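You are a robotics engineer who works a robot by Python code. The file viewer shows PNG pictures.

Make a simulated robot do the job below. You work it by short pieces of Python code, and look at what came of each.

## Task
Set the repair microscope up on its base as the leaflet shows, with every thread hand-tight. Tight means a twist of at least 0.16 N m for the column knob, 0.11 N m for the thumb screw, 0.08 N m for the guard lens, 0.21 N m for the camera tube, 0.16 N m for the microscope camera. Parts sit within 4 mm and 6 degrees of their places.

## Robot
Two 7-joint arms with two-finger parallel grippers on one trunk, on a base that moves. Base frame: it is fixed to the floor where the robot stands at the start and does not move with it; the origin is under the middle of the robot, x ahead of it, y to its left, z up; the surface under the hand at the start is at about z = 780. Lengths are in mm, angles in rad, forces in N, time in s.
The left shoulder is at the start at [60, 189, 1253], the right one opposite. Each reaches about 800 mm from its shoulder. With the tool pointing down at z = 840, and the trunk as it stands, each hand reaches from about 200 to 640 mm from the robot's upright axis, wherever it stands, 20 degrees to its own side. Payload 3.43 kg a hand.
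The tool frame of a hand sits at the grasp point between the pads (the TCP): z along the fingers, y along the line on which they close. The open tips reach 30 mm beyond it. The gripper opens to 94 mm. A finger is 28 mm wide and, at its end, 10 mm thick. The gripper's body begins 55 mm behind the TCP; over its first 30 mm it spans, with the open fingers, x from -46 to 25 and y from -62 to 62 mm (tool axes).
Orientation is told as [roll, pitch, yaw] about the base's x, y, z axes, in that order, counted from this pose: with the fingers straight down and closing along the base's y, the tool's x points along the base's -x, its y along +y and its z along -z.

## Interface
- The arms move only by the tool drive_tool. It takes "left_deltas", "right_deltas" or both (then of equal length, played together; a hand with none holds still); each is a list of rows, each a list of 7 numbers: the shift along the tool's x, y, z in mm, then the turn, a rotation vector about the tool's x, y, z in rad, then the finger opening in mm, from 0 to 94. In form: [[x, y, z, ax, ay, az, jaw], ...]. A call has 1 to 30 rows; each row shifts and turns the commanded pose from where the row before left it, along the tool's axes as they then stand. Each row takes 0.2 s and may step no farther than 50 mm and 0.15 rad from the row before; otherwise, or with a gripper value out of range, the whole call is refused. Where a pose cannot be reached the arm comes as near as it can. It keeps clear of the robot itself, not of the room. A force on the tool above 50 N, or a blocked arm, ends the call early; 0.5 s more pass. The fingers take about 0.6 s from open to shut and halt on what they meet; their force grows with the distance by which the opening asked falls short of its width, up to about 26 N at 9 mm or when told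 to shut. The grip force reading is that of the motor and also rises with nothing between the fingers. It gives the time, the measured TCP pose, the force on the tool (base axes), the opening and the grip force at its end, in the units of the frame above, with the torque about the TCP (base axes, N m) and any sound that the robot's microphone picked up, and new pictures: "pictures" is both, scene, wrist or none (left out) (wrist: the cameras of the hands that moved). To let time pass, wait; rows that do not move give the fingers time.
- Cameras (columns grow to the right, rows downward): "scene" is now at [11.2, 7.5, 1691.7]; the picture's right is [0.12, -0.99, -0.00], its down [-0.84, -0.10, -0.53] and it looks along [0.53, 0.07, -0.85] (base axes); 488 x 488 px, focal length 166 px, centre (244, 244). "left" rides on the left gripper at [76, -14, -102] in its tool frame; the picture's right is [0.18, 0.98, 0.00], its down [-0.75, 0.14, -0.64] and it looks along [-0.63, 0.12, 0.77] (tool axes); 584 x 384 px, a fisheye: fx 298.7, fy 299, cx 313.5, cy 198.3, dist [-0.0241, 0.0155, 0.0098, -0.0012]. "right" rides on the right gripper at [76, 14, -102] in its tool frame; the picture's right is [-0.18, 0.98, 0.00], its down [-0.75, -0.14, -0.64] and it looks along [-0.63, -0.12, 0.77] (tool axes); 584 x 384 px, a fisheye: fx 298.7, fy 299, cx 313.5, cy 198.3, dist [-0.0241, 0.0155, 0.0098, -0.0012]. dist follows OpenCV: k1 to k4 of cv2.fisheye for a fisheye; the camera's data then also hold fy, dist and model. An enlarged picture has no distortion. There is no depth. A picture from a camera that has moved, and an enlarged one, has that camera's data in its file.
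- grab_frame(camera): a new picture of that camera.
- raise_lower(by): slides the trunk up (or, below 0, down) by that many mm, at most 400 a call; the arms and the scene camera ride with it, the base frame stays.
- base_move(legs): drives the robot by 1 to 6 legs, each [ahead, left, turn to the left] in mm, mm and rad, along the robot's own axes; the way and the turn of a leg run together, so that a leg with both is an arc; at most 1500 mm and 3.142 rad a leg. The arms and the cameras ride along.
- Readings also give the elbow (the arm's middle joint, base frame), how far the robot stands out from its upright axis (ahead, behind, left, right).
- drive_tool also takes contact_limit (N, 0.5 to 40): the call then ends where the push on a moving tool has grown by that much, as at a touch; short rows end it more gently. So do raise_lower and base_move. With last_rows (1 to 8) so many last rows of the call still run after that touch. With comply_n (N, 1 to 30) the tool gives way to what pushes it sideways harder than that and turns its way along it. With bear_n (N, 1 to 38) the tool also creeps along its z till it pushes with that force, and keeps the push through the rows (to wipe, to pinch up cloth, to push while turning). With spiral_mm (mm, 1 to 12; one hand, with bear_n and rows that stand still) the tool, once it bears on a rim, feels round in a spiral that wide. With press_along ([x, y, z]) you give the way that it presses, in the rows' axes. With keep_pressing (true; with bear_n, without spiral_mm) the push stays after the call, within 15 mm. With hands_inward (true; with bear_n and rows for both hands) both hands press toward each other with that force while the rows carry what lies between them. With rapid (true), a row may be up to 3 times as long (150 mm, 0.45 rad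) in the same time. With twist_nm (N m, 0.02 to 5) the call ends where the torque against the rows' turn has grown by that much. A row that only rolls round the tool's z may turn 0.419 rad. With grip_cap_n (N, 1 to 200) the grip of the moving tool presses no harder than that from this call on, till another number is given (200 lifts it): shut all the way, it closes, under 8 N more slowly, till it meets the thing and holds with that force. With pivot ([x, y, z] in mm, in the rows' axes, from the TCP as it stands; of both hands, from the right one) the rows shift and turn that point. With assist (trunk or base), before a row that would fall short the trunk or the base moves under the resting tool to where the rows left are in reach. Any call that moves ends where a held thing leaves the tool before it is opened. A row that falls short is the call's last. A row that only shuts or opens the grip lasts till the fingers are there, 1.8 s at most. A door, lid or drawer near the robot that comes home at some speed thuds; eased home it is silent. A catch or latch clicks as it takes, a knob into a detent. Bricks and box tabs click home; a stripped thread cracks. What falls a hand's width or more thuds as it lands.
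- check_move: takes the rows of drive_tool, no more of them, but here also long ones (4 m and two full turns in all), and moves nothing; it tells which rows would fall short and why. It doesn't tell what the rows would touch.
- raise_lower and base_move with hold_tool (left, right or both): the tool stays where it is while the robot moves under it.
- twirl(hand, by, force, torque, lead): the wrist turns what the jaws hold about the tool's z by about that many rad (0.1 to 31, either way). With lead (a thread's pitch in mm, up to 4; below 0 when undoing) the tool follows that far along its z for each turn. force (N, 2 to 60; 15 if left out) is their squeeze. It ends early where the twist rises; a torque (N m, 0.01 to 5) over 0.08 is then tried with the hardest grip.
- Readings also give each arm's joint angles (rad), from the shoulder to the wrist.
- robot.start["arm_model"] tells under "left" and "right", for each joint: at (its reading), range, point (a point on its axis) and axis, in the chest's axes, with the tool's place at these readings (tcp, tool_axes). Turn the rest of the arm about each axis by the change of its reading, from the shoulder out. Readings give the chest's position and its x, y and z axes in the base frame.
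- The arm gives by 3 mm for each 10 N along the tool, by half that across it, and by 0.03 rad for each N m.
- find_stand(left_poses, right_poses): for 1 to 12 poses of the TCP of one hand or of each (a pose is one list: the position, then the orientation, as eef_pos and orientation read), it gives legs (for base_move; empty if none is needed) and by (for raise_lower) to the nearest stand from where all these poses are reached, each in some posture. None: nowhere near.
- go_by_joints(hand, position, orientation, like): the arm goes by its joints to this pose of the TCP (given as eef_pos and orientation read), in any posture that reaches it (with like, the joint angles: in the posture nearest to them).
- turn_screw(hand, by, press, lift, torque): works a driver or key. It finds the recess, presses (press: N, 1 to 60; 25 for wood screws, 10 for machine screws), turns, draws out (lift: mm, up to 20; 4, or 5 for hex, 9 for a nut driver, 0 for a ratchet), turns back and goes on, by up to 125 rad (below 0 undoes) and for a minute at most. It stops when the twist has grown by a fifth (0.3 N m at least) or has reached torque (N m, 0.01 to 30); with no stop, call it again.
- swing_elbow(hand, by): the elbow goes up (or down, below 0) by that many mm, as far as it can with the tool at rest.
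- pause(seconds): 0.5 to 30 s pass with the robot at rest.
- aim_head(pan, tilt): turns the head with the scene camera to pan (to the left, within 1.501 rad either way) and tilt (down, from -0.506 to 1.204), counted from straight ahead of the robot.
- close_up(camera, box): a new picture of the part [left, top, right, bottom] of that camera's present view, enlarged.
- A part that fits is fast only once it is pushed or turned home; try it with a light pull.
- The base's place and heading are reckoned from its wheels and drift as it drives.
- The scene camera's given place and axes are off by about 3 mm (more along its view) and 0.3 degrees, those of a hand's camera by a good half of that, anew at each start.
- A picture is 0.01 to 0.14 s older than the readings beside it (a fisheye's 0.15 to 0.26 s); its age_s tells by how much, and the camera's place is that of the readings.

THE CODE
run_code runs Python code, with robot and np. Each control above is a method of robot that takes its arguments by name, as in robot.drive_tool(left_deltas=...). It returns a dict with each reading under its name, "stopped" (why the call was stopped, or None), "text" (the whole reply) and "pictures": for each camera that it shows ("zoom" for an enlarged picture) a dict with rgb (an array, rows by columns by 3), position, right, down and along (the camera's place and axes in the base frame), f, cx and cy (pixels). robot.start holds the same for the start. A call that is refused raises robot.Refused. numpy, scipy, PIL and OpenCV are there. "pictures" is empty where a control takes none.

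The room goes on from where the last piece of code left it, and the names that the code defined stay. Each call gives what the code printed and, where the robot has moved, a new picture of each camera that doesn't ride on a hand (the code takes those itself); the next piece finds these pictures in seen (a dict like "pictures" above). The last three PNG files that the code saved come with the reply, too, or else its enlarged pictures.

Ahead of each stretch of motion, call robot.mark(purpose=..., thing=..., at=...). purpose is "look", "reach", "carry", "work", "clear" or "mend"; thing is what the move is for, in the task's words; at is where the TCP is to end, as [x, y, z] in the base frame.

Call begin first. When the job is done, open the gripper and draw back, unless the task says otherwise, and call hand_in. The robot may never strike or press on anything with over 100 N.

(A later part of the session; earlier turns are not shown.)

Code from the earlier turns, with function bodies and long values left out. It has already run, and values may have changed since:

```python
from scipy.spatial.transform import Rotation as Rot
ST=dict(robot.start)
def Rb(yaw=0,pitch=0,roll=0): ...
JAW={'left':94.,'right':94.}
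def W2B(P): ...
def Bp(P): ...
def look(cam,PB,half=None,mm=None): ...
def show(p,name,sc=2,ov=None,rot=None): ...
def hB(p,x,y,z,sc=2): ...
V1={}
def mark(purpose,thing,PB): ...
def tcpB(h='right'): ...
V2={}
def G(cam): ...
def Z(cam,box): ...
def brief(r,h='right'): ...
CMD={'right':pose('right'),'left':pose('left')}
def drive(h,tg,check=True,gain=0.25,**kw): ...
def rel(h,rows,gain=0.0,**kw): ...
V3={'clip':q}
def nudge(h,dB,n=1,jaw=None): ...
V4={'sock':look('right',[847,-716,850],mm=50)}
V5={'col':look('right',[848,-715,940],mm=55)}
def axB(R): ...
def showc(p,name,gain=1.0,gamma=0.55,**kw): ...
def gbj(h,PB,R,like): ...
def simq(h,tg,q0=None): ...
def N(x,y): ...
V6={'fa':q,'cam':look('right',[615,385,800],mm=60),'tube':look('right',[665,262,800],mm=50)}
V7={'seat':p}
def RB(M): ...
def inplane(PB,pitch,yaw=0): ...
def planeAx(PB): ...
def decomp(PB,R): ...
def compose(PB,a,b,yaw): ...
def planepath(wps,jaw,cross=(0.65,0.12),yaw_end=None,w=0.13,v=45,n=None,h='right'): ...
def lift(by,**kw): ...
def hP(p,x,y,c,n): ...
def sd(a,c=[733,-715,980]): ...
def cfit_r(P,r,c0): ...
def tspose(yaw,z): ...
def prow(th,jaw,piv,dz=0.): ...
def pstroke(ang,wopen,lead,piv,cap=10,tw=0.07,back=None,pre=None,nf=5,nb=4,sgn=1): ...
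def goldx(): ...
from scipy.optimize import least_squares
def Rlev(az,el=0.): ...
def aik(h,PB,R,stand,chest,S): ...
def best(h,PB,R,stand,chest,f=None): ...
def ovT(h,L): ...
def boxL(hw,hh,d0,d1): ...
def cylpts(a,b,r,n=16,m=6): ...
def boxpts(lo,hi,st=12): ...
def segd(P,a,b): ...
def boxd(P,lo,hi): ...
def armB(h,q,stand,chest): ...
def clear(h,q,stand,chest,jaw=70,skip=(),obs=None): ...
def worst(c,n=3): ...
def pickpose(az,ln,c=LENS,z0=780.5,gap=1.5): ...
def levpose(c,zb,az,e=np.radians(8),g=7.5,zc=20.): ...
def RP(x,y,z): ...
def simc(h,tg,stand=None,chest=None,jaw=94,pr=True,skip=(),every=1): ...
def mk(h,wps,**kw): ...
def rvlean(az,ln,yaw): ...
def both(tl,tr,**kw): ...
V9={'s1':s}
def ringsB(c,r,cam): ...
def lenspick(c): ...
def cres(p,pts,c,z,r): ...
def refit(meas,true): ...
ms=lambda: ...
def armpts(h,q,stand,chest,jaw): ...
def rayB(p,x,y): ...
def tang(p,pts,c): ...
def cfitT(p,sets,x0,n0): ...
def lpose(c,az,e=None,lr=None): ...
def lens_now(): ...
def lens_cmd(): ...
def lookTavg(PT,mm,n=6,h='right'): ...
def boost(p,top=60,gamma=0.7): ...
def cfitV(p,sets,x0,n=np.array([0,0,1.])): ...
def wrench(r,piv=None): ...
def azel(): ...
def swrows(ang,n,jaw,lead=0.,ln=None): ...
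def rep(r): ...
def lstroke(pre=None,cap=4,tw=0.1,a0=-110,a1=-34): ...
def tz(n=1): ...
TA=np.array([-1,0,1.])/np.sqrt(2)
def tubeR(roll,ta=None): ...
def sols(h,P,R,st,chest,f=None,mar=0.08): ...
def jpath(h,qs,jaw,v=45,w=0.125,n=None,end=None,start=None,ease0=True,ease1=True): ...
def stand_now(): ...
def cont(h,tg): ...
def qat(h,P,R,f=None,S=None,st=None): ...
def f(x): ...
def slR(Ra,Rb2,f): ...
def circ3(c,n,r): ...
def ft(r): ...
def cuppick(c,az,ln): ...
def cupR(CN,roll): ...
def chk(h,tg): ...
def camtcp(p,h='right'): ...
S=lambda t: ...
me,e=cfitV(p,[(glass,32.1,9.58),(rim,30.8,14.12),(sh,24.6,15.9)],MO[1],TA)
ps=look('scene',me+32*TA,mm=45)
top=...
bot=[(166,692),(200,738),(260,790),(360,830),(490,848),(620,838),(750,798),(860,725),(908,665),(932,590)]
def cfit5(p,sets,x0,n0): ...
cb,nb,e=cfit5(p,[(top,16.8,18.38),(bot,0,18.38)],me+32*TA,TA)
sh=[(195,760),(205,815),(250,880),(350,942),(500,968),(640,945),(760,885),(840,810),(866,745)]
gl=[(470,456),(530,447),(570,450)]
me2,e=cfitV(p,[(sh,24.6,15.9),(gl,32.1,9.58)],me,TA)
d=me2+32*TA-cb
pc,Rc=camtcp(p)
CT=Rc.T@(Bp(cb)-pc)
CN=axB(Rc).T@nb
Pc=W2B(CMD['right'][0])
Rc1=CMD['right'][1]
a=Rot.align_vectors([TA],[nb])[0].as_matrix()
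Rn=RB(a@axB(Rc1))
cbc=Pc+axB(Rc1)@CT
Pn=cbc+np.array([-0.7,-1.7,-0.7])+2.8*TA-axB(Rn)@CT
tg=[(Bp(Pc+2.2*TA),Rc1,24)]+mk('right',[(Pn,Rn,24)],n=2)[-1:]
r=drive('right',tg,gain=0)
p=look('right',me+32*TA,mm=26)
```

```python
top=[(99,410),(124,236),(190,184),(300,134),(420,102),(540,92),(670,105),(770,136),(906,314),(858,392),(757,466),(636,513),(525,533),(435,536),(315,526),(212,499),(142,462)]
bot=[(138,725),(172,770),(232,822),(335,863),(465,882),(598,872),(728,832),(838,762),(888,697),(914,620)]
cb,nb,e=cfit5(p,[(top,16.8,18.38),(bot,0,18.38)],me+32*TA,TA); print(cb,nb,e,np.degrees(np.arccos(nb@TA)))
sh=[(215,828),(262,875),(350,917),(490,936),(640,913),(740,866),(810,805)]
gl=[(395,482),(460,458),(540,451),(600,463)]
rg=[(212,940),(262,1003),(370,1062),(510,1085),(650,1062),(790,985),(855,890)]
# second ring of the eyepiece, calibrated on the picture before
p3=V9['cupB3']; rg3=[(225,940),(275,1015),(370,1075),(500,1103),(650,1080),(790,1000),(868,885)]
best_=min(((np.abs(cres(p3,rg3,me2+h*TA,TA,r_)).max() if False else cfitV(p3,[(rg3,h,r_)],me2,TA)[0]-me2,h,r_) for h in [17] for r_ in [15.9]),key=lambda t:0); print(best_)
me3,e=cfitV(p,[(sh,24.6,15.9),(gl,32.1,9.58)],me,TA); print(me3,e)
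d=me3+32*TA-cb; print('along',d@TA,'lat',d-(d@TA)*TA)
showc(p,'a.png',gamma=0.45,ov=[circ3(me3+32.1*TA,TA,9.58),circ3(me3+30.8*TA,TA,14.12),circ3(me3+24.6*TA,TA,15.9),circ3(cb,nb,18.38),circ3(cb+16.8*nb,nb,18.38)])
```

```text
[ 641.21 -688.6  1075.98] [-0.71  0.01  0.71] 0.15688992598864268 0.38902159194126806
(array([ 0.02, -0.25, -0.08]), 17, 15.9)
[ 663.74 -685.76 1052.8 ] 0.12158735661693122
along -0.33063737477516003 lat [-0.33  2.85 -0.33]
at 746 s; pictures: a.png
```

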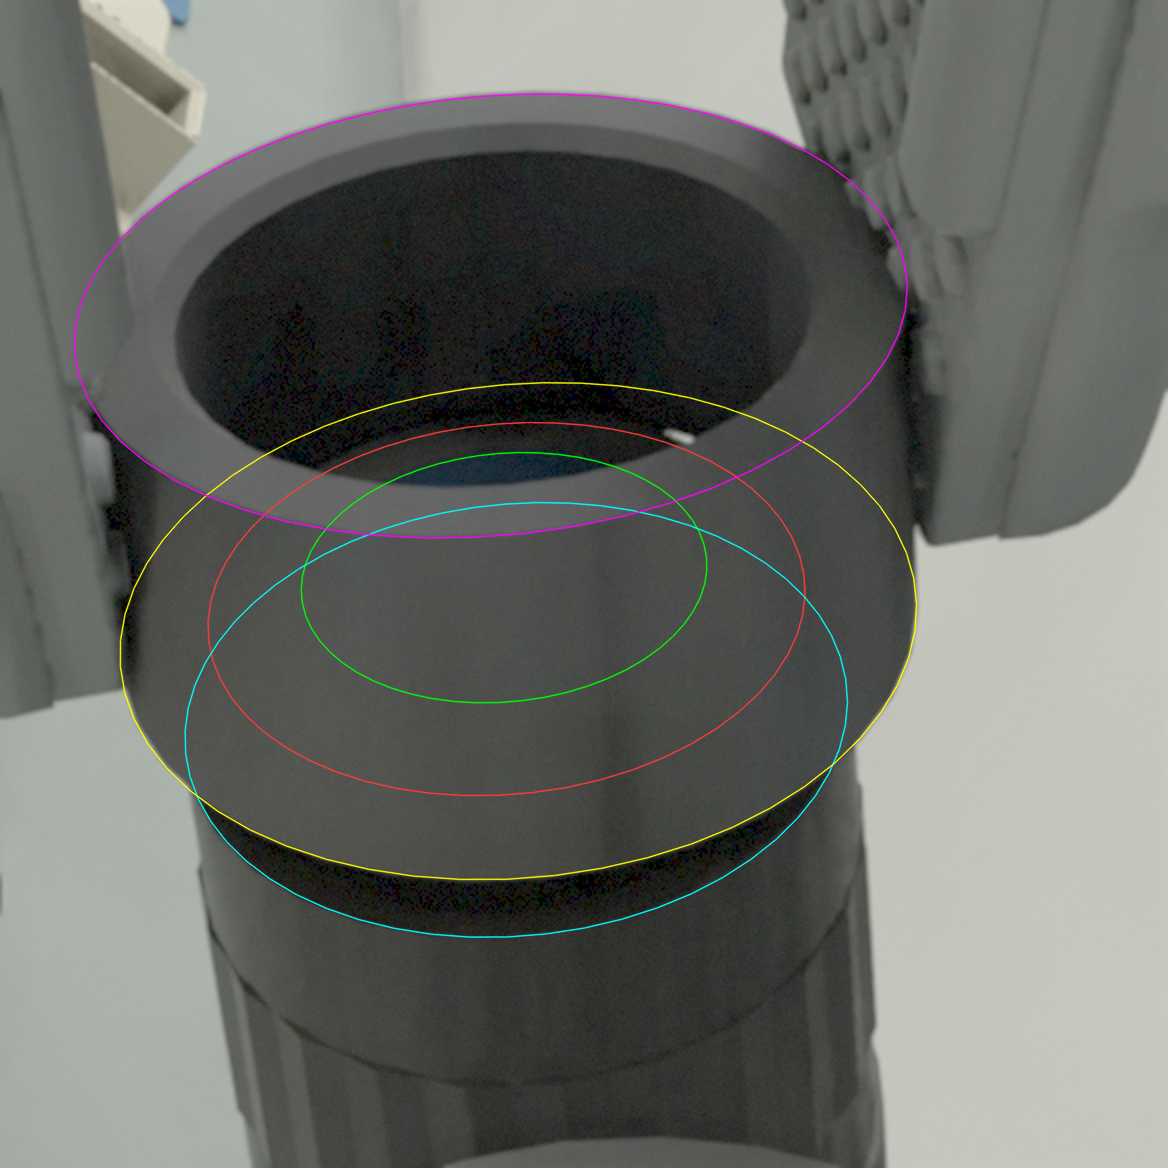

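```python
def silres(p,pts,x,n,r):
    o_=W2B(p['position']); out=[]
    for a,b in pts:
        d=rayB(p,a,b)[1]; m=np.cross(d,n); m/=np.linalg.norm(m); out.append(abs((x-o_)@m)-r)
    return np.array(out)
def cfitS(p,sets,sil,x0,n,w=2):
    o_=W2B(p['position']); Ds=[[rayB(p,x,y)[1] for x,y in pts] for pts,_,_ in sets]
    t=np.linspace(0,2*np.pi,2880); e=np.cross(n,[0,1,0.]); e/=np.linalg.norm(e); U=np.outer(np.cos(t),e)+np.outer(np.sin(t),np.cross(n,e))
    def f(x):
        res=[]
        for D,(pts,h,r) in zip(Ds,sets):
            C=x+h*n+r*U-o_
            for d in D:
                i=np.linalg.norm(np.cross(C,d),axis=1).argmin(); nn=np.cross(d,C[(i+1)%2880]-C[i-1]); res.append(C[i]@nn/np.linalg.norm(nn))
        for pts,r in sil: res+=list(w*silres(p,pts,x,n,r))
        return np.array(res)
    s=least_squares(f,np.array(x0,float),diff_step=1e-4); return s.x,np.abs(s.fun).max()
sh3=[(195,760),(205,815),(250,880),(350,942),(500,968),(640,945),(760,885),(840,810),(866,745)]; gl3=[(470,456),(530,447),(570,450)]
for r_ in (15.9,16.0,16.1):
  a3=cfitS(p3,[(sh3,24.6,r_),(gl3,32.1,9.58),(rg3,17,r_)],[([(196,780),(211,858),(868,735),(872,770)],r_)],me,TA)
  a4=cfitS(p,[(sh,24.6,r_),(gl,32.1,9.58),(rg,17,r_)],[([(191,800),(201,860),(856,750),(859,780)],r_)],me,TA)
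  for a,c in ((a3,np.array([642.17,-686.84,1075.59])),(a4,cb)):
    d=a[0]+32*TA-c; print(r_,a,'along',round(d@TA,2),'lat',d-(d@TA)*TA)
```

```text
15.9 (array([ 663.04, -689.12, 1053.25]), np.float64(0.2673439233613628)) along 1.44 lat [-0.73 -2.28 -0.73]
15.9 (array([ 663.03, -687.39, 1053.72]), np.float64(0.34534102309524656)) along 0.83 lat [-0.22  1.22 -0.22]
16.0 (array([ 663.41, -688.51, 1052.87]), np.float64(0.29608888659154076)) along 0.92 lat [-0.74 -1.67 -0.74]
16.0 (array([ 663.37, -686.76, 1053.39]), np.float64(0.34107060159123087)) along 0.36 lat [-0.22  1.85 -0.22]
16.1 (array([ 663.78, -687.9 , 1052.5 ]), np.float64(0.3248783979443033)) along 0.39 lat [-0.74 -1.06 -0.74]
16.1 (array([ 663.7 , -686.12, 1053.06]), np.float64(0.33847617076332304)) along -0.12 lat [-0.22  2.48 -0.22]
at 746 s; pictures: none, as the robot has not moved
```

```python
r=rel('right',nudge('right',np.array([-0.2,1.5,-0.2])))
p=look('right',me+32*TA,mm=26); showc(p,'a.png',gamma=0.45); V9['cupB5']=p
```

```text
(off commanded by [ 3.96 -0.09 -1.6 ] )
t=746.7 right B=[ 618.94 -693.1  1100.1 ] eul=[-47.38 -14.84 114.89] F=[-0.19  0.61  0.5 ] T=[-0.   -0.01  0.02] w=35.1 g=25.4 q=[ 1.16  0.96  0.27  1.24 -2.22 -1.16 -0.51] chest=1315.6 stopped=None
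    stops so far : 1
at 747 s; pictures: scene, a.png
```

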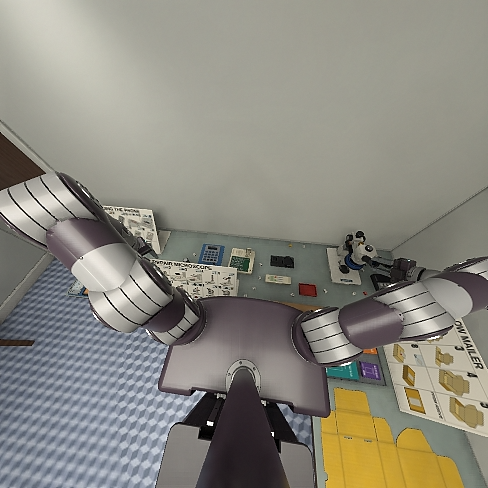

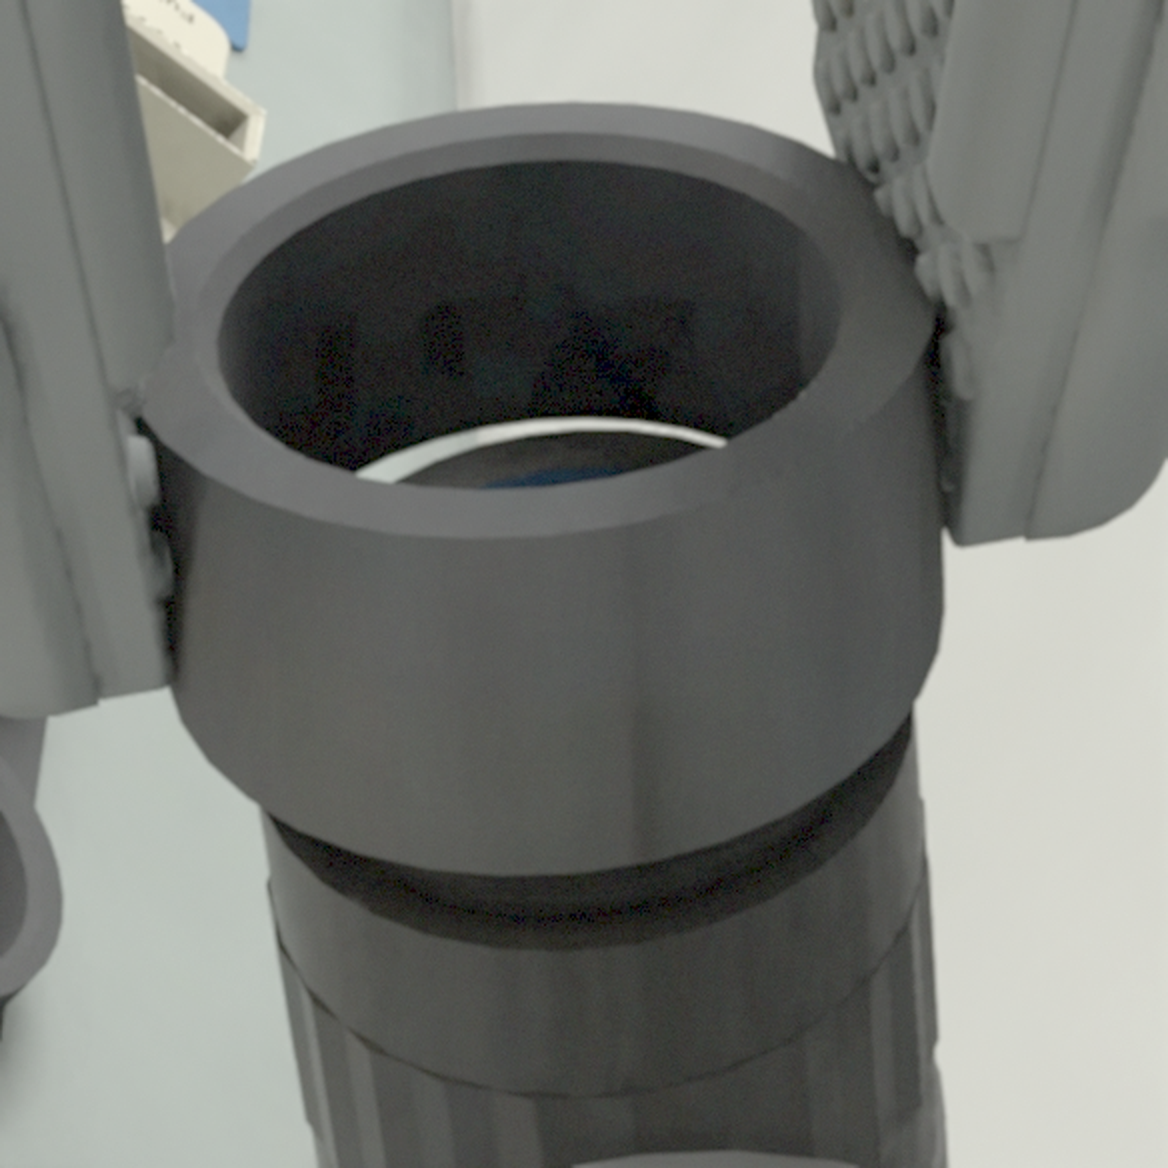

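```python
top=[(143,412),(167,242),(232,188),(340,140),(460,110),(575,102),(700,115),(800,146),(938,320),(890,395),(790,467),(670,514),(560,534),(470,537),(350,526),(255,500),(185,463)]
bot=[(182,720),(215,767),(275,818),(375,858),(500,876),(630,866),(760,827),(868,757),(915,700),(942,625)]
cb,nb,e=cfit5(p,[(top,16.8,18.38),(bot,0,18.38)],me+32*TA,TA); print(cb,nb,e,np.degrees(np.arccos(nb@TA)))
sh=[(275,828),(330,885),(420,931),(560,950),(700,926),(800,880),(870,815),(908,750)]
gl=[(490,485),(540,472),(590,469),(628,472)]
rg=[(280,950),(325,1012),(435,1075),(575,1098),(715,1072),(850,995),(922,890)]
a5=cfitS(p,[(sh,24.6,16),(gl,32.1,9.58),(rg,17,16)],[([(262,820),(270,875),(915,720),(921,795)],16)],me,TA)
d=a5[0]+32*TA-cb; print(a5,'along',round(d@TA,2),'lat',d-(d@TA)*TA)
```

```text
[ 643.24 -687.   1075.01] [-0.7  -0.    0.71] 0.1569501478355784 0.25094743040394496
(array([ 666.46, -686.33, 1053.26]), np.float64(0.4919104501757241)) along 0.19 lat [0.73 0.68 0.73]
at 747 s; pictures: none, as the robot has not moved
```

```python
mark('work','near eyecup',tcpB()-8*TA)
Pb=tcpB()
rows=nudge('right',np.array([0.55,0.45,0.55])-0.6*TA)+nudge('right',-1.2*11*TA,11)
r=rel('right',rows,comply_n=1.5,contact_limit=11)
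print((tcpB()-Pb)@TA)
p=look('right',me+32*TA,mm=26); showc(p,'a.png',gamma=0.45); V9['cupB6']=p
```

```text
t=749.5 right B=[ 621.53 -692.5  1098.1 ] eul=[-48.01 -14.9  115.35] F=[-4.68 -0.44  2.5 ] T=[ 0.05 -0.04  0.06] w=35.1 g=25.5 q=[ 1.15  0.99  0.26  1.22 -2.21 -1.17 -0.51] chest=1314.4 stopped=stopped in row 12 (right hand): the force on the tool changed by as much as was asked; the commanded pose now lies on the row's line, as far along as the tool got
    heard : snap
    stops so far : 1
-5.058405398680192
at 750 s; pictures: scene, a.png
```

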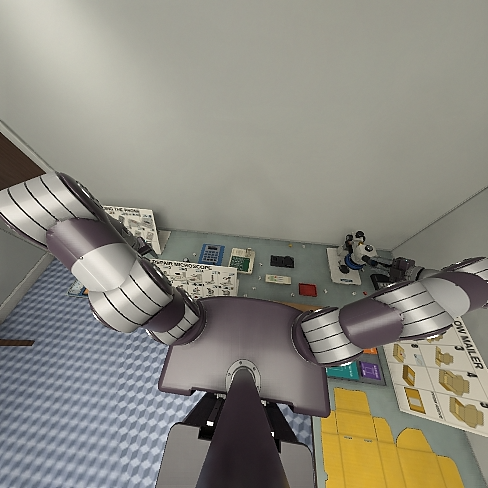

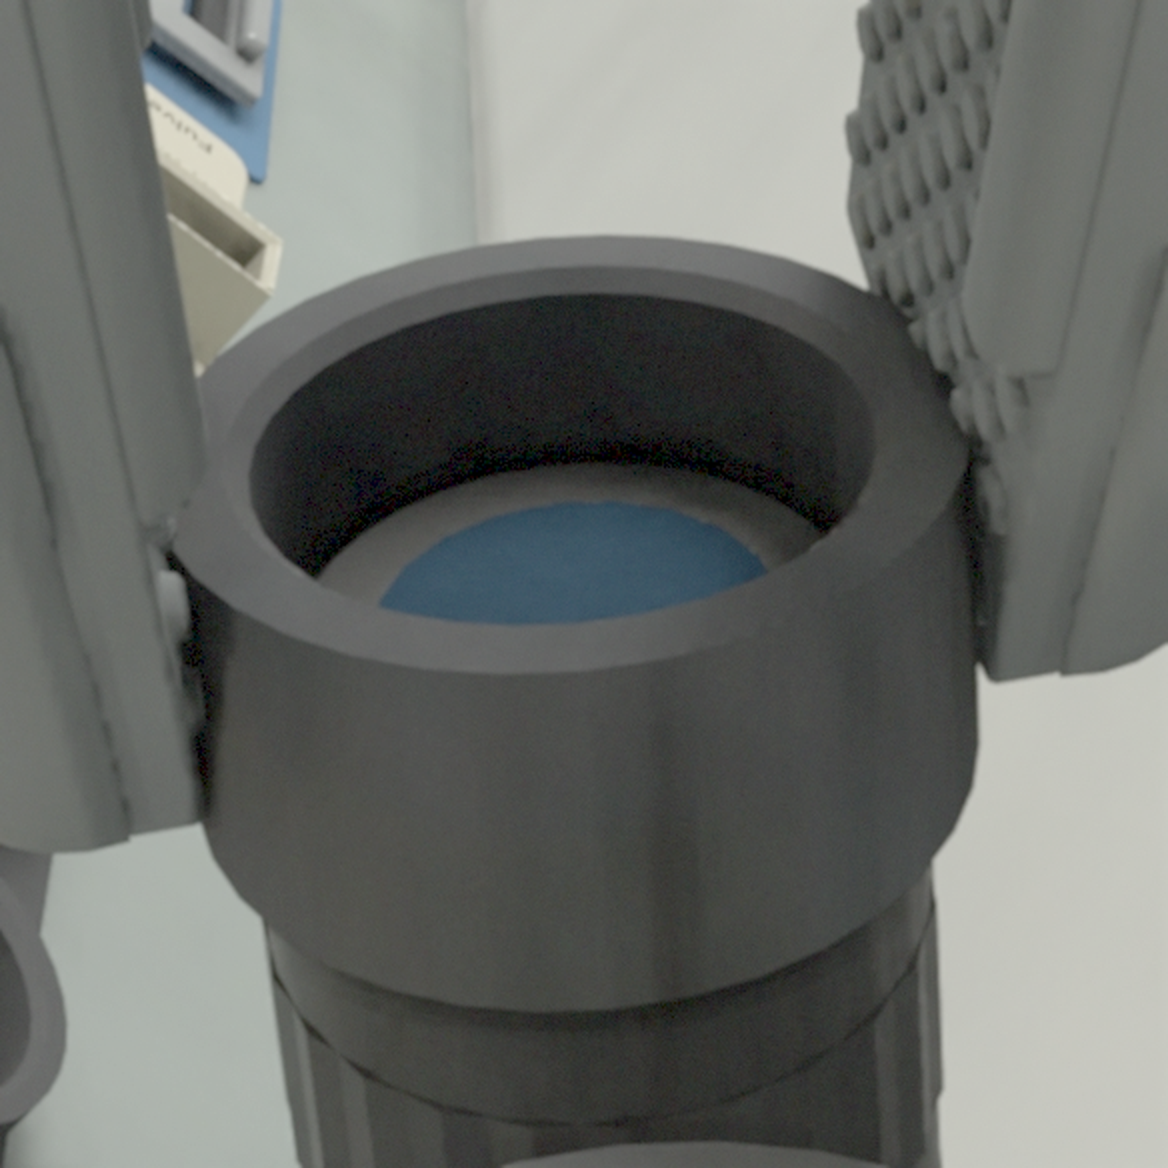

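```python
for D,n in ((V1,'V1'),(V2,'V2'),(V3,'V3'),(V4,'V4'),(V5,'V5'),(V6,'V6'),(V7,'V7')):
    print(n,list(D.keys()))
showc(V6['cam'],'a.png',gamma=0.8); showc(V6['tube'],'b.png',gamma=0.7)
print(W2B(V6['cam']['position']),W2B(V6['tube']['position']))
```

```text
V1 ['base', 'head', 'sock', 'brk', 'plate', 'lens', 'full', 'wall']
V2 ['plate', 'full', 'ring', 'ring2', 'ring3', 'ring4']
V3 ['clip', 'knobs', 'eyep', 'cup', 'cliph']
V4 ['sock', 'clips', 'brk', 'head', 'lens', 'col', 'head2']
V5 ['col', 'ring', 'brk', 'brk2', 'brkh', 'brkh2', 'col2', 'sp', 'headside', 'sph', 'rl', 'eyep', 'cup2', 'asm']
V6 ['fa', 'cam', 'tube', 'fa2', 'fa3', 'fa4', 'fah', 'colA', 'colB', 'lens', 'lens2']
V7 ['seat', 'ck', 'ckL', 'ck2', 'ck3', 'blk', 'blk2', 'hole', 'lens3', 'fin', 'fin2', 'asm', 'fk', 'eyep', 'ts', 'fk2', 'headfront', 'fkh', 'fkL', 'fkL2', 'fkL3', 'fk3', 'fk4', 'fkh2', 'fkR', 'ringtop', 'fkR2', 'fkRl', 'hd', 'hdl', 'hd2', 'hd3', 'hd4', 'hds', 'hds2', 'hds3', 'tab', 'lens4', 'ts2', 'ts3', 'tsh', 'tab2', 'tab3']
[ 797.18  335.64 1176.62] [ 797.18  335.64 1176.62]
at 750 s; pictures: a.png, b.png
```

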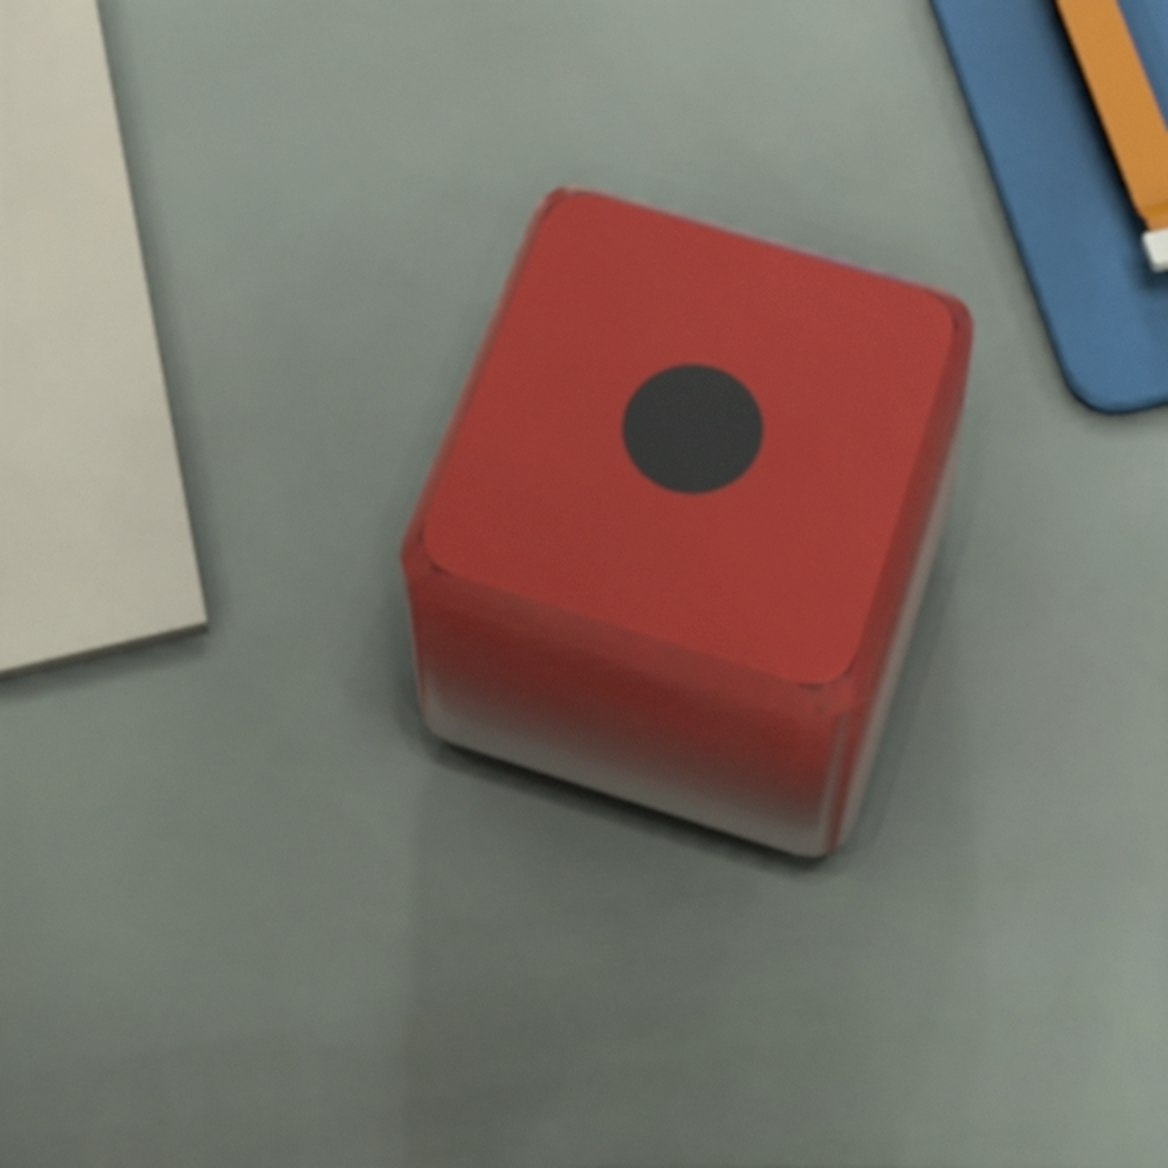

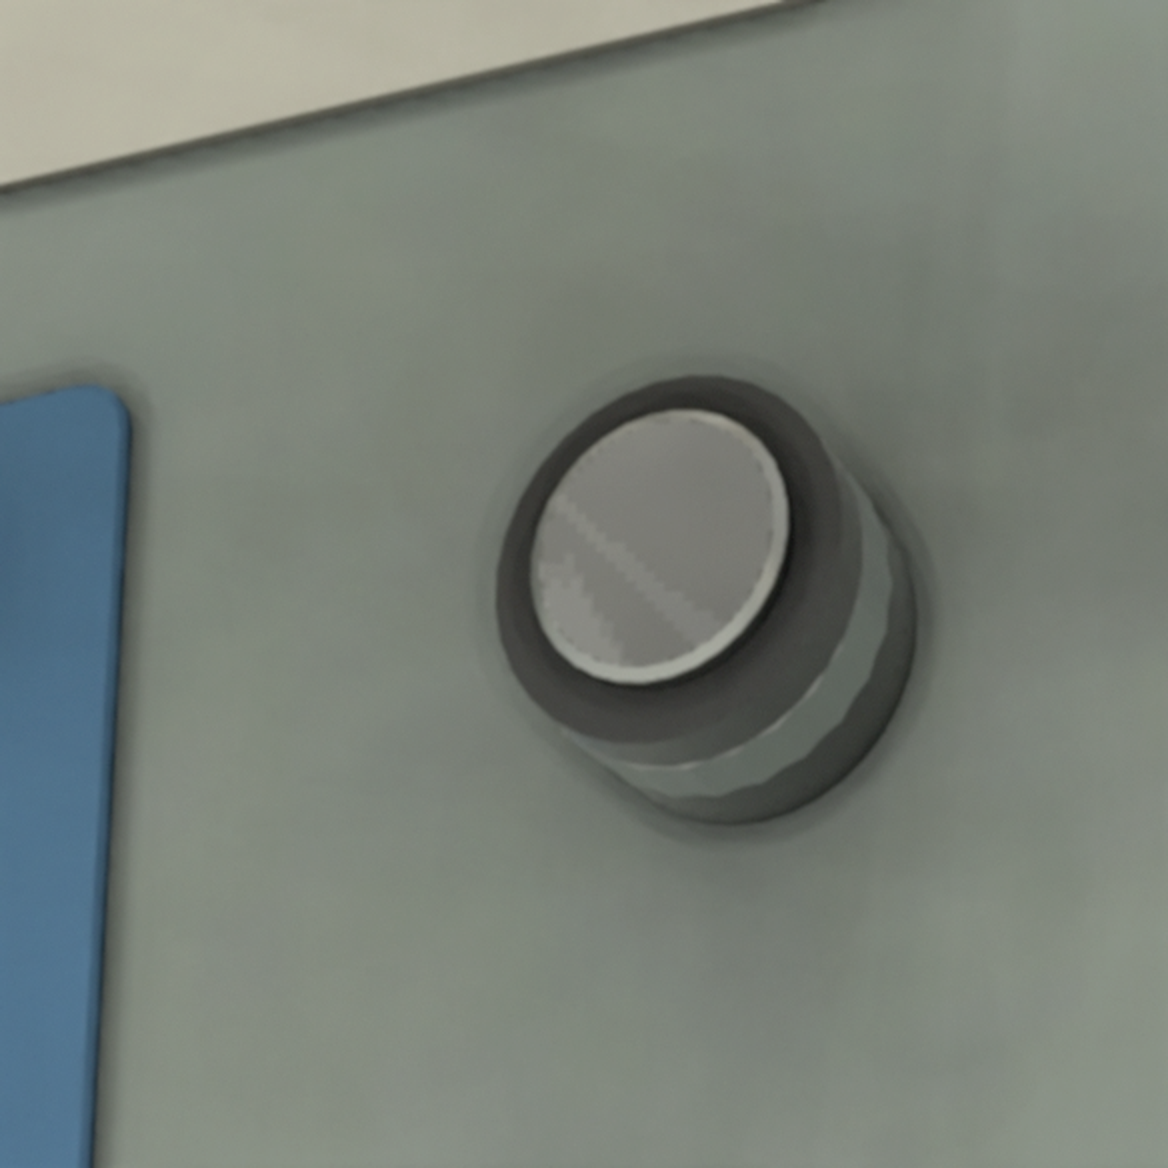

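```python
pc_=V6['cam']; pt_=V6['tube']
for z in (820,825,830,835):
    C=[hB(pc_,*q,z) for q in [(552,182),(978,302),(850,715),(396,560)]]
    print(z,[c[:2].round() for c in C],[round(np.linalg.norm(C[i]-C[(i+1)%4]),1) for i in range(4)],hB(pc_,692,428,z))
print([hB(pc_,*q,782) for q in [(424,738),(838,868)]])
bot=[(660,806),(730,825),(800,806),(870,745),(910,670),(915,600)]
print([hB(pt_,*q,780.5).round(1) for q in bot])
sp=[(532,580),(560,480),(620,428),(690,409),(760,437),(790,520),(765,605),(700,668),(635,685),(565,658)]
for z in (805,810,815,820):
    P=np.array([hB(pt_,*q,z)[:2] for q in sp]); A=np.c_[2*P,np.ones(len(P))]; s=np.linalg.lstsq(A,(P**2).sum(1),rcond=None)[0]; print(z,s[:2],np.sqrt(s[2]+s[:2]@s[:2]))
P=np.array([hB(pt_,*q,780.5)[:2] for q in bot]); A=np.c_[2*P,np.ones(len(P))]; s=np.linalg.lstsq(A,(P**2).sum(1),rcond=None)[0]; print(s[:2],np.sqrt(s[2]+s[:2]@s[:2]))
import glob; print(sorted(glob.glob('*.png'))[:80])
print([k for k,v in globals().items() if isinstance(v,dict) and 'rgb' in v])
```

```text
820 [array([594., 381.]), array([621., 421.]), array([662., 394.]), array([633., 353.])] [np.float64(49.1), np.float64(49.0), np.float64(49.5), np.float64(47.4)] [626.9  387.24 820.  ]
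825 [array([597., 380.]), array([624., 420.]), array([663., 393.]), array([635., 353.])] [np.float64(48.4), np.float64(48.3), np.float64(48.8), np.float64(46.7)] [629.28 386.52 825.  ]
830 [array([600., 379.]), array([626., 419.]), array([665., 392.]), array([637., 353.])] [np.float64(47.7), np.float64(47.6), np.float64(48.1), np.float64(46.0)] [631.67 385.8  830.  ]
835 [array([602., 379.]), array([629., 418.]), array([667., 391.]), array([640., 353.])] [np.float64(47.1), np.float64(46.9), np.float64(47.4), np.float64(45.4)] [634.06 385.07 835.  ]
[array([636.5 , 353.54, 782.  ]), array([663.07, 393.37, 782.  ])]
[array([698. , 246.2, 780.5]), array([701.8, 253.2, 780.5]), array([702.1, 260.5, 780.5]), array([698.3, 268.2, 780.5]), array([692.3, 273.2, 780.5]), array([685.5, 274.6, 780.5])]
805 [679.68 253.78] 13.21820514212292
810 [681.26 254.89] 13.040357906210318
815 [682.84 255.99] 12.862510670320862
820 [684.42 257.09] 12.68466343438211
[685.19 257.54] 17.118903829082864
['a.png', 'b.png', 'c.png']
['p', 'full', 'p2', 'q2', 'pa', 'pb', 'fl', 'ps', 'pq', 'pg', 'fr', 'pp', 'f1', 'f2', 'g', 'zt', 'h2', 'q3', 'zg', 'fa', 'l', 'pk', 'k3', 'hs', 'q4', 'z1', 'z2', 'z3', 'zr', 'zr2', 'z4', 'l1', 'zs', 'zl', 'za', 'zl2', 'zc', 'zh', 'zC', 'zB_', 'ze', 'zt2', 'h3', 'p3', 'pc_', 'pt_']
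at 750 s; pictures: none, as the robot has not moved
```

```python
gl_=G('left'); show(gl_,'a.png')
s_=Z('scene',[40,170,260,390]); show(s_,'b.png')
print(tcpB('left'),W2B(ST['left_elbow']) if 'left_elbow' in ST else [k for k in ST])
```

```text
[ 505.09  287.94 1150.19] [ 388.74  141.75 1570.  ]
at 750 s; pictures: a.png, b.png
```

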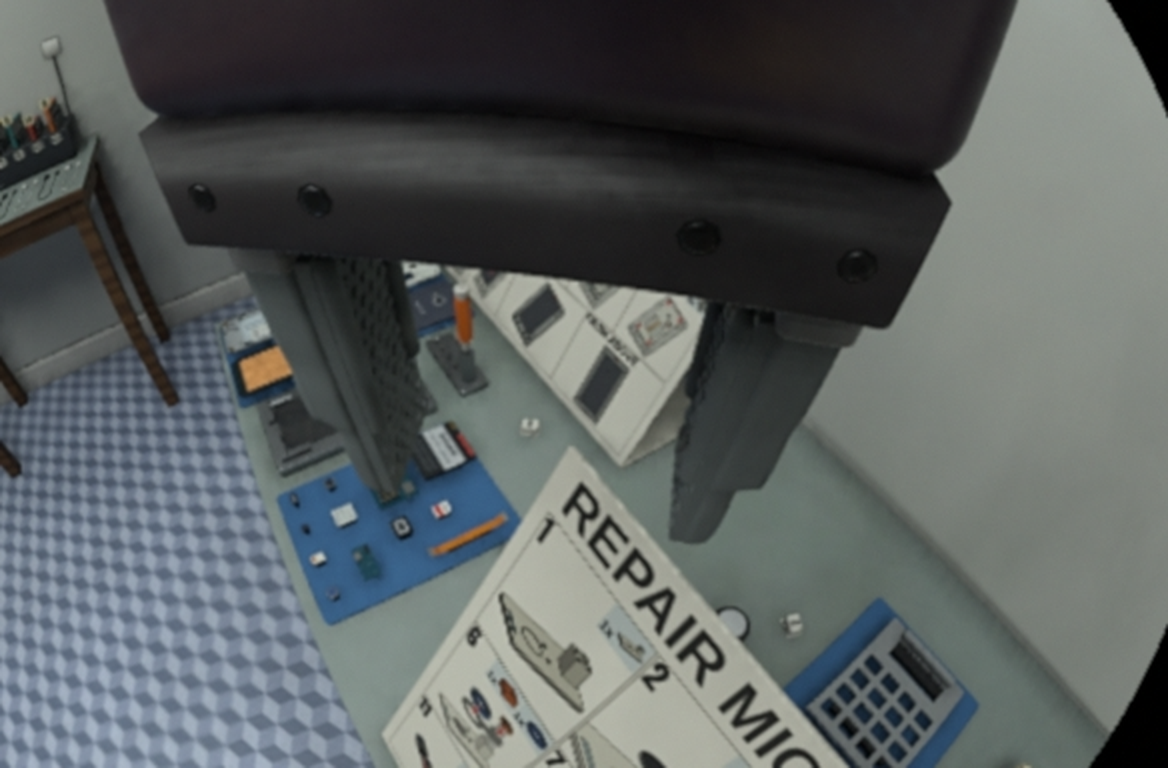

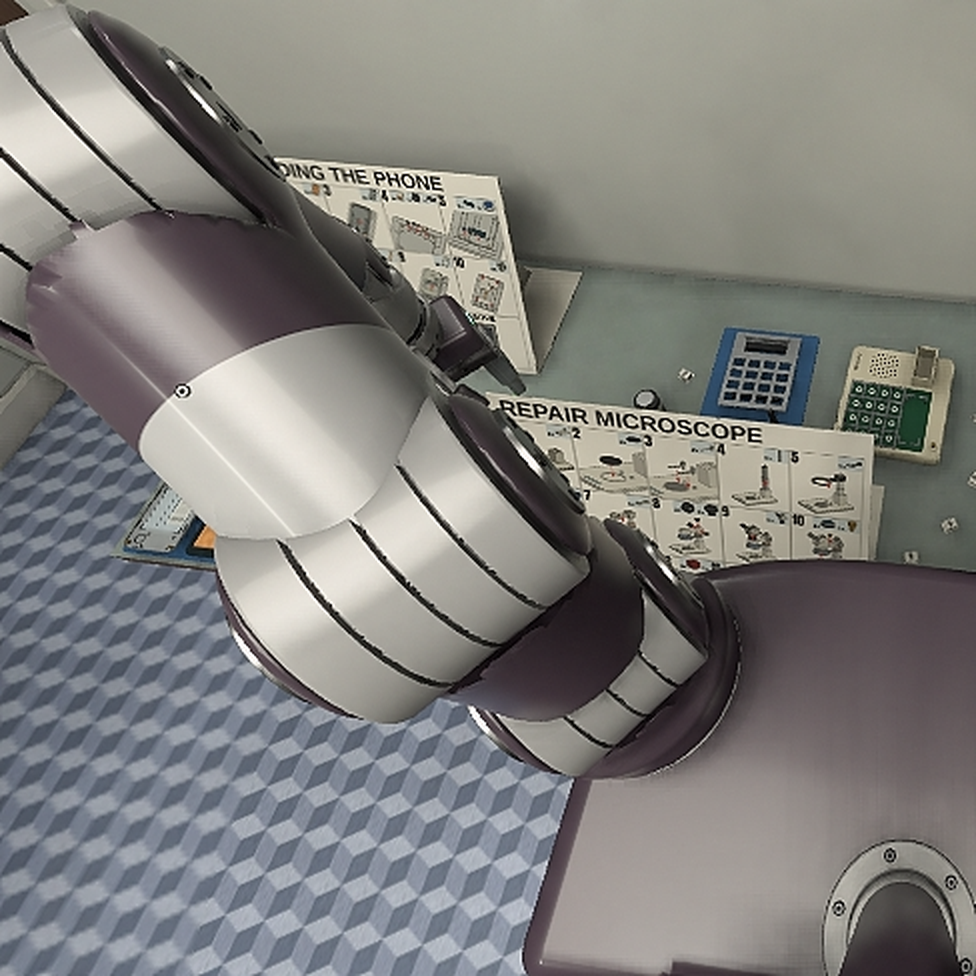

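```python
P0,Rc0=W2B(CMD['right'][0]),CMD['right'][1]
JAW['right']=48
t1=mk('right',[(P0+40*TA,Rc0,48),(P0+60*TA+[-20,10,10],Rc0,56)])
q1=simq('right',t1)[-1,:7]; print(q1.round(2))
PT_=RP(245,57,1160); RT_=Rb(np.radians(75))
print(PT_,sols('right',PT_,RT_,stand_now(),ST['chest position'][2],lambda q:q[5]>0))
qT=qat('right',PT_,RT_,lambda q:q[5]>0 and abs(q[4])<1); print(qT.round(2))
st=stand_now(); ch=ST['chest position'][2]
for t in np.linspace(0,1,11):
    q=q1+(qT-q1)*t; pp_,RR,_=armB('right',q,st,ch); print(round(t,1),pp_.round(),RR[:,2].round(2),worst(clear('right',q,st,ch,56,('eyep',)),2))
for z in (1160,1000,900,820):
    print(z,sols('right',np.array([685,257,z]),RT_,(440,200,0),1315,lambda q:abs(q[4])<1))
for z in (1160,1000,900,820):
    print(z,sols('right',np.array([631,386,z]),Rb(np.radians(57)),(420,240,0),1315,lambda q:abs(q[4])<1))
```

```text
[ 1.26  0.77  0.3   1.41 -2.28 -1.22 -0.57]
[ 484.38  -98.2  1160.  ] (np.float64(2.48), np.float64(2.68), array([-0.93,  0.19,  0.39,  2.06,  0.  ,  0.5 , -0.38]), np.float64(0.46))
[-0.93  0.16  0.44  2.03  0.    0.51 -0.38]
0.0 [ 564. -684. 1150.] [ 0.6   0.47 -0.65] [('ep2', 78, 't2'), ('ep1', 85, 't1')]
0.1 [ 661. -647. 1162.] [ 0.65  0.4  -0.64] [('ep2', 37, 't1'), ('tubes', 58, 't1')]
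0.2 [ 739. -592. 1174.] [ 0.7   0.34 -0.63] [('ep2', 84, 'hous2'), ('tubes', 104, 'hous2')]
0.3 [ 795. -524. 1184.] [ 0.72  0.28 -0.63] [('wall', 73, 't2'), ('ep2', 143, 'cam')]
0.4 [ 824. -446. 1189.] [ 0.72  0.24 -0.66] [('wall', 43, 't2'), ('ep2', 191, 'cam')]
0.5 [ 826. -366. 1188.] [ 0.68  0.2  -0.7 ] [('wall', 42, 't2'), ('ep2', 248, 'cam')]
0.6 [ 802. -288. 1182.] [ 0.62  0.17 -0.77] [('wall', 67, 't2'), ('leaf', 286, 'hous')]
0.7 [ 751. -217. 1174.] [ 0.51  0.15 -0.85] [('wall', 116, 't2'), ('leaf', 216, 'hous2')]
0.8 [ 678. -159. 1165.] [ 0.37  0.12 -0.92] [('leaf', 143, 't1'), ('wall', 190, 't2')]
0.9 [ 587. -118. 1159.] [ 0.2   0.07 -0.98] [('leaf', 64, 't1'), ('wall', 276, 'hous2')]
1.0 [ 484.  -98. 1160.] [ 0.  0. -1.] [('leaf', 68, 't2'), ('table', 349, 't1')]
1160 (np.float64(2.48), np.float64(2.68), array([-0.93,  0.18,  0.4 ,  2.06,  0.  ,  0.5 , -0.38]), np.float64(0.46))
1000 (np.float64(2.72), np.float64(3.16), array([-0.93,  0.46,  0.83,  1.71,  0.01,  0.14, -0.39]), np.float64(0.78))
900 (np.float64(2.88), np.float64(3.28), array([-0.93,  0.93,  0.63,  1.64, -0.03, -0.06, -0.35]), np.float64(0.93))
820 (np.float64(2.88), np.float64(3.32), array([-0.93,  1.25,  0.55,  1.45, -0.02, -0.1 , -0.36]), np.float64(1.0))
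1160 (np.float64(2.28), np.float64(2.56), array([-1.15,  0.48,  0.08,  1.99,  0.  ,  0.58,  0.15]), np.float64(0.38))
1000 (np.float64(2.52), np.float64(2.96), array([-1.15,  0.8 ,  0.35,  1.78,  0.01,  0.22,  0.15]), np.float64(0.74))
900 (np.float64(2.64), np.float64(3.08), array([-1.15,  1.  ,  0.56,  1.44,  0.01,  0.14,  0.15]), np.float64(0.82))
820 (np.float64(2.64), np.float64(3.08), array([-1.15,  1.33,  0.43,  1.28,  0.02,  0.1 ,  0.14]), np.float64(0.86))
at 750 s; pictures: none, as the robot has not moved
```

```python
for qa in ([1.15,0.25,0.55,1.95,-1.7,-0.95,-0.55],[1.1,0.2,0.5,2.05,-1.5,-0.85,-0.5]):
    qa=np.array(qa)
    t2=jpath('right',[qa],56,start=cont('right',t1),ease0=False)
    t1b=mk('right',[(P0+40*TA,Rc0,48),(W2B(t2[-1][0]),t2[-1][1],56)])
    print(len(t1b),chk('right',t1b)); Q=simc('right',t1b,skip=('eyep',),every=2); q1=Q[-1,:7]
    for t in np.linspace(0,1,6):
        q=q1+(qT-q1)*t; pp_,RR,_=armB('right',q,st,ch); print('  ',round(t,1),pp_.round(),RR[:,2].round(2),worst(clear('right',q,st,ch,56,('eyep',)),2))
```

```text
7 every row is in reach
0 [ 609. -693. 1111.] [ 1.17  0.94  0.27  1.26 -2.23 -1.19 -0.52] [0.] [('ep2', 17, 't1'), ('ep1', 38, 't1')]
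2 [ 592. -657. 1150.] [ 1.2   0.68  0.36  1.54 -2.08 -1.09 -0.54] [0.] [('ep2', 56, 't1'), ('ep1', 85, 't1')]
4 [ 589. -610. 1182.] [ 1.18  0.42  0.46  1.83 -1.84 -0.99 -0.56] [0.] [('ep2', 101, 't1'), ('tubes', 126, 't1')]
6 [ 587. -584. 1200.] [ 1.15  0.28  0.5   1.98 -1.69 -0.95 -0.56] [0.] [('ep2', 130, 't1'), ('tubes', 154, 't1')]
   0.0 [ 591. -585. 1200.] [ 0.79  0.22 -0.58] [('ep2', 130, 't1'), ('tubes', 154, 't1')]
   0.2 [ 681. -521. 1189.] [ 0.72  0.15 -0.67] [('ep2', 153, 'cam'), ('ep1', 174, 'cam')]
   0.4 [ 726. -418. 1180.] [ 0.63  0.11 -0.77] [('wall', 141, 't2'), ('ep2', 206, 'cam')]
   0.6 [ 709. -294. 1168.] [ 0.49  0.09 -0.87] [('wall', 158, 't2'), ('leaf', 239, 'hous2')]
   0.8 [ 626. -177. 1159.] [ 0.27  0.07 -0.96] [('leaf', 111, 't1'), ('wall', 242, 'hous2')]
   1.0 [ 484.  -98. 1160.] [ 0.  0. -1.] [('leaf', 68, 't2'), ('table', 349, 't1')]
8 every row is in reach
0 [ 607. -693. 1113.] [ 1.18  0.94  0.27  1.26 -2.23 -1.19 -0.52] [0.] [('ep2', 19, 't1'), ('ep1', 39, 't1')]
2 [ 595. -665. 1150.] [ 1.2   0.69  0.36  1.53 -2.07 -1.08 -0.52] [0.] [('ep2', 52, 't1'), ('ep1', 78, 't1')]
4 [ 596. -629. 1180.] [ 1.17  0.45  0.45  1.79 -1.81 -0.96 -0.52] [0.] [('ep2', 85, 't1'), ('tubes', 113, 't1')]
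6 [ 597. -598. 1207.] [ 1.12  0.24  0.5   2.   -1.56 -0.87 -0.5 ] [0.] [('ep2', 122, 't1'), ('tubes', 147, 't1')]
7 [ 597. -591. 1213.] [ 1.1   0.19  0.51  2.04 -1.5  -0.85 -0.5 ] [0.] [('ep2', 130, 't1'), ('tubes', 154, 't1')]
   0.0 [ 601. -592. 1213.] [ 0.81  0.07 -0.59] [('ep2', 130, 't1'), ('tubes', 154, 't1')]
   0.2 [ 680. -522. 1199.] [ 0.73  0.06 -0.68] [('ep2', 173, 't1'), ('tubes', 181, 't1')]
   0.4 [ 717. -416. 1186.] [ 0.62  0.06 -0.78] [('wall', 150, 't2'), ('ep2', 222, 'cam')]
   0.6 [ 698. -293. 1172.] [ 0.47  0.07 -0.88] [('wall', 170, 't2'), ('leaf', 235, 'hous2')]
   0.8 [ 618. -177. 1161.] [ 0.26  0.07 -0.96] [('leaf', 107, 't1'), ('wall', 249, 'hous2')]
   1.0 [ 484.  -98. 1160.] [ 0.  0. -1.] [('leaf', 68, 't2'), ('table', 349, 't1')]
at 750 s; pictures: scene
```

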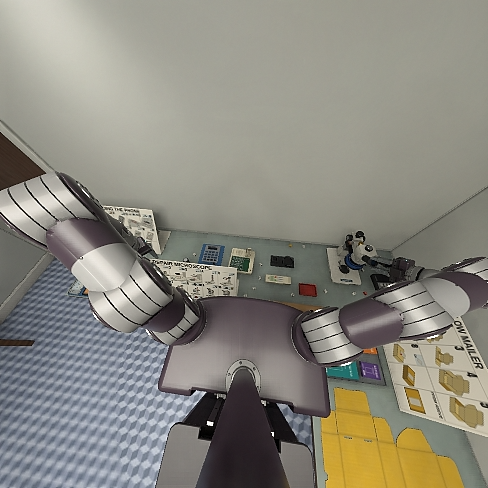

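```python
qa=np.array([1.15,0.25,0.55,1.95,-1.7,-0.95,-0.55])
t2=jpath('right',[qa],56,start=cont('right',t1),ease0=False)
t1b=[(CMD['right'][0],Rc0,48)]+mk('right',[(P0+40*TA,Rc0,48),(W2B(t2[-1][0]),t2[-1][1],56)])
mark('clear','near eyecup',W2B(t2[-1][0]))
r=drive('right',t1b); brief(r)
PT_=RP(245,57,1170); qT=qat('right',PT_,RT_,lambda q:q[5]>0 and abs(q[4])<1)
mark('reach','camera tube',[685,257,820])
r=gbj('right',PT_,RT_,qT)
ps=look('scene',[660,-715,1060],mm=110); V9['cups']=ps; showc(ps,'a.png')
```

```text
t=752.4 right B=[ 588.17 -582.4  1196.4 ] eul=[-50.48 -24.64  85.9 ] F=[-0.54  0.53  0.1 ] T=[ 0.01  0.02 -0.02] w=56.1 g=0.1 q=[ 1.15  0.27  0.51  1.99 -1.68 -0.94 -0.58] chest=1314.5 stopped=None
    stops so far : 1
t=755.8 right B=[ 484.07  -96.2  1170.9 ] eul=[ 0.    0.11 75.01] F=[-0.02  0.22  0.1 ] T=[-0.03  0.01 -0.02] w=56.1 g=0.1 q=[-0.93  0.21  0.31  2.1  -0.    0.52 -0.38] chest=1316.3 stopped=None
    stops so far : 1
at 756 s; pictures: scene, a.png
```

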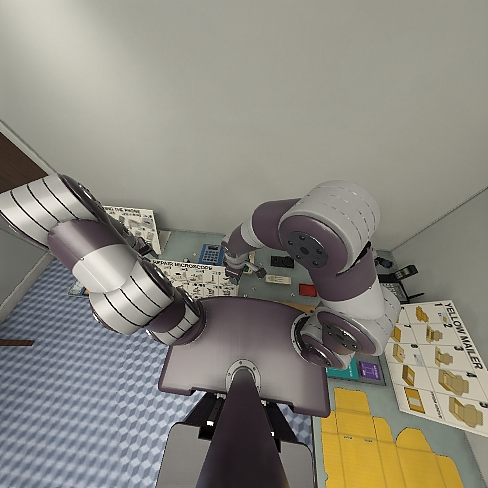

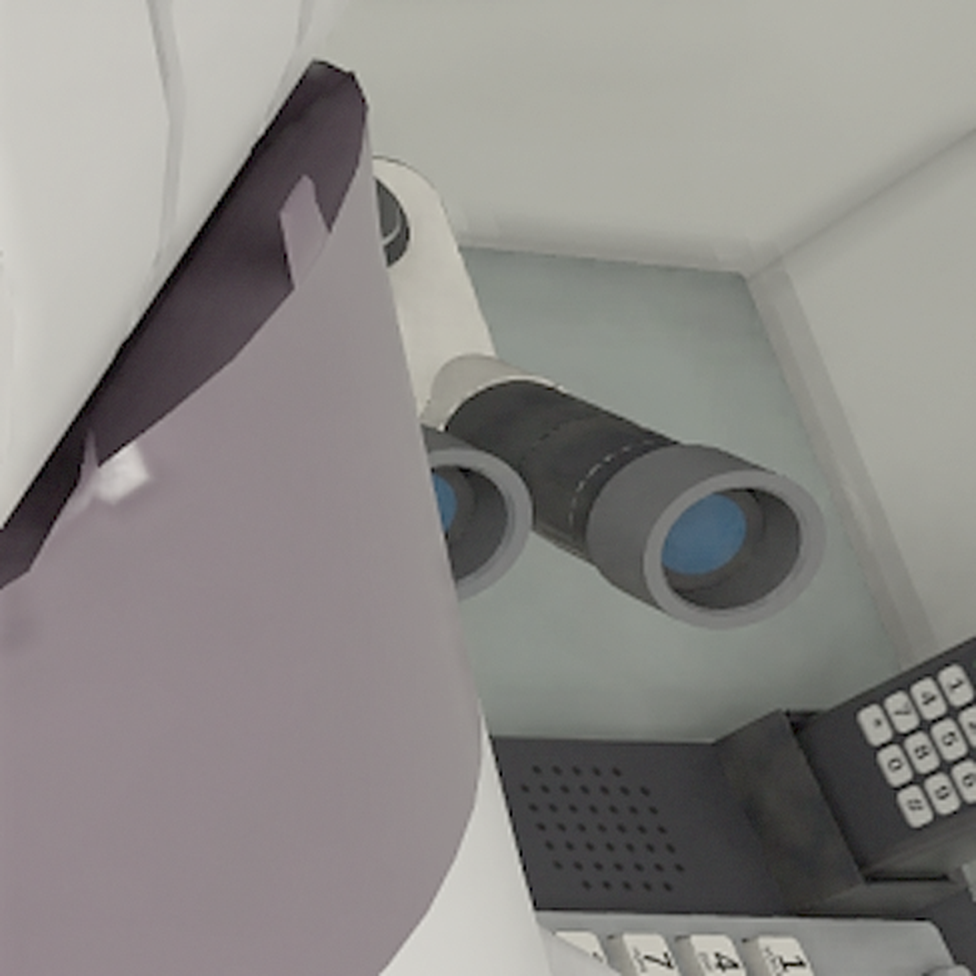

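```python
g=G('right'); show(g,'a.png')
pl=look('right',[428,130,830],mm=90); show(pl,'b.png')
pl2=look('left',[428,130,830],mm=70); show(pl2,'c.png')
```

```text
Traceback (most recent call last):
  File "code315", line 3, in <module>
    pl2=look('left',[428,130,830],mm=70); show(pl2,'c.png')
  File "code27", line 8, in look
    return Z(cam,np.round(b))
  File "code32", line 22, in Z
    f=robot.close_up(camera=cam,box=[int(b) for b in box])['pictures']['zoom']; return f if cam=='scene' else fix(f,cam)
      ~~~~~~~~~~~~~~^^^^^^^^^^^^^^^^^^^^^^^^^^^^^^^^^^^^^^
Refused: -51 is not a number from 0 to 384
at 756 s; pictures: a.png, b.png
```

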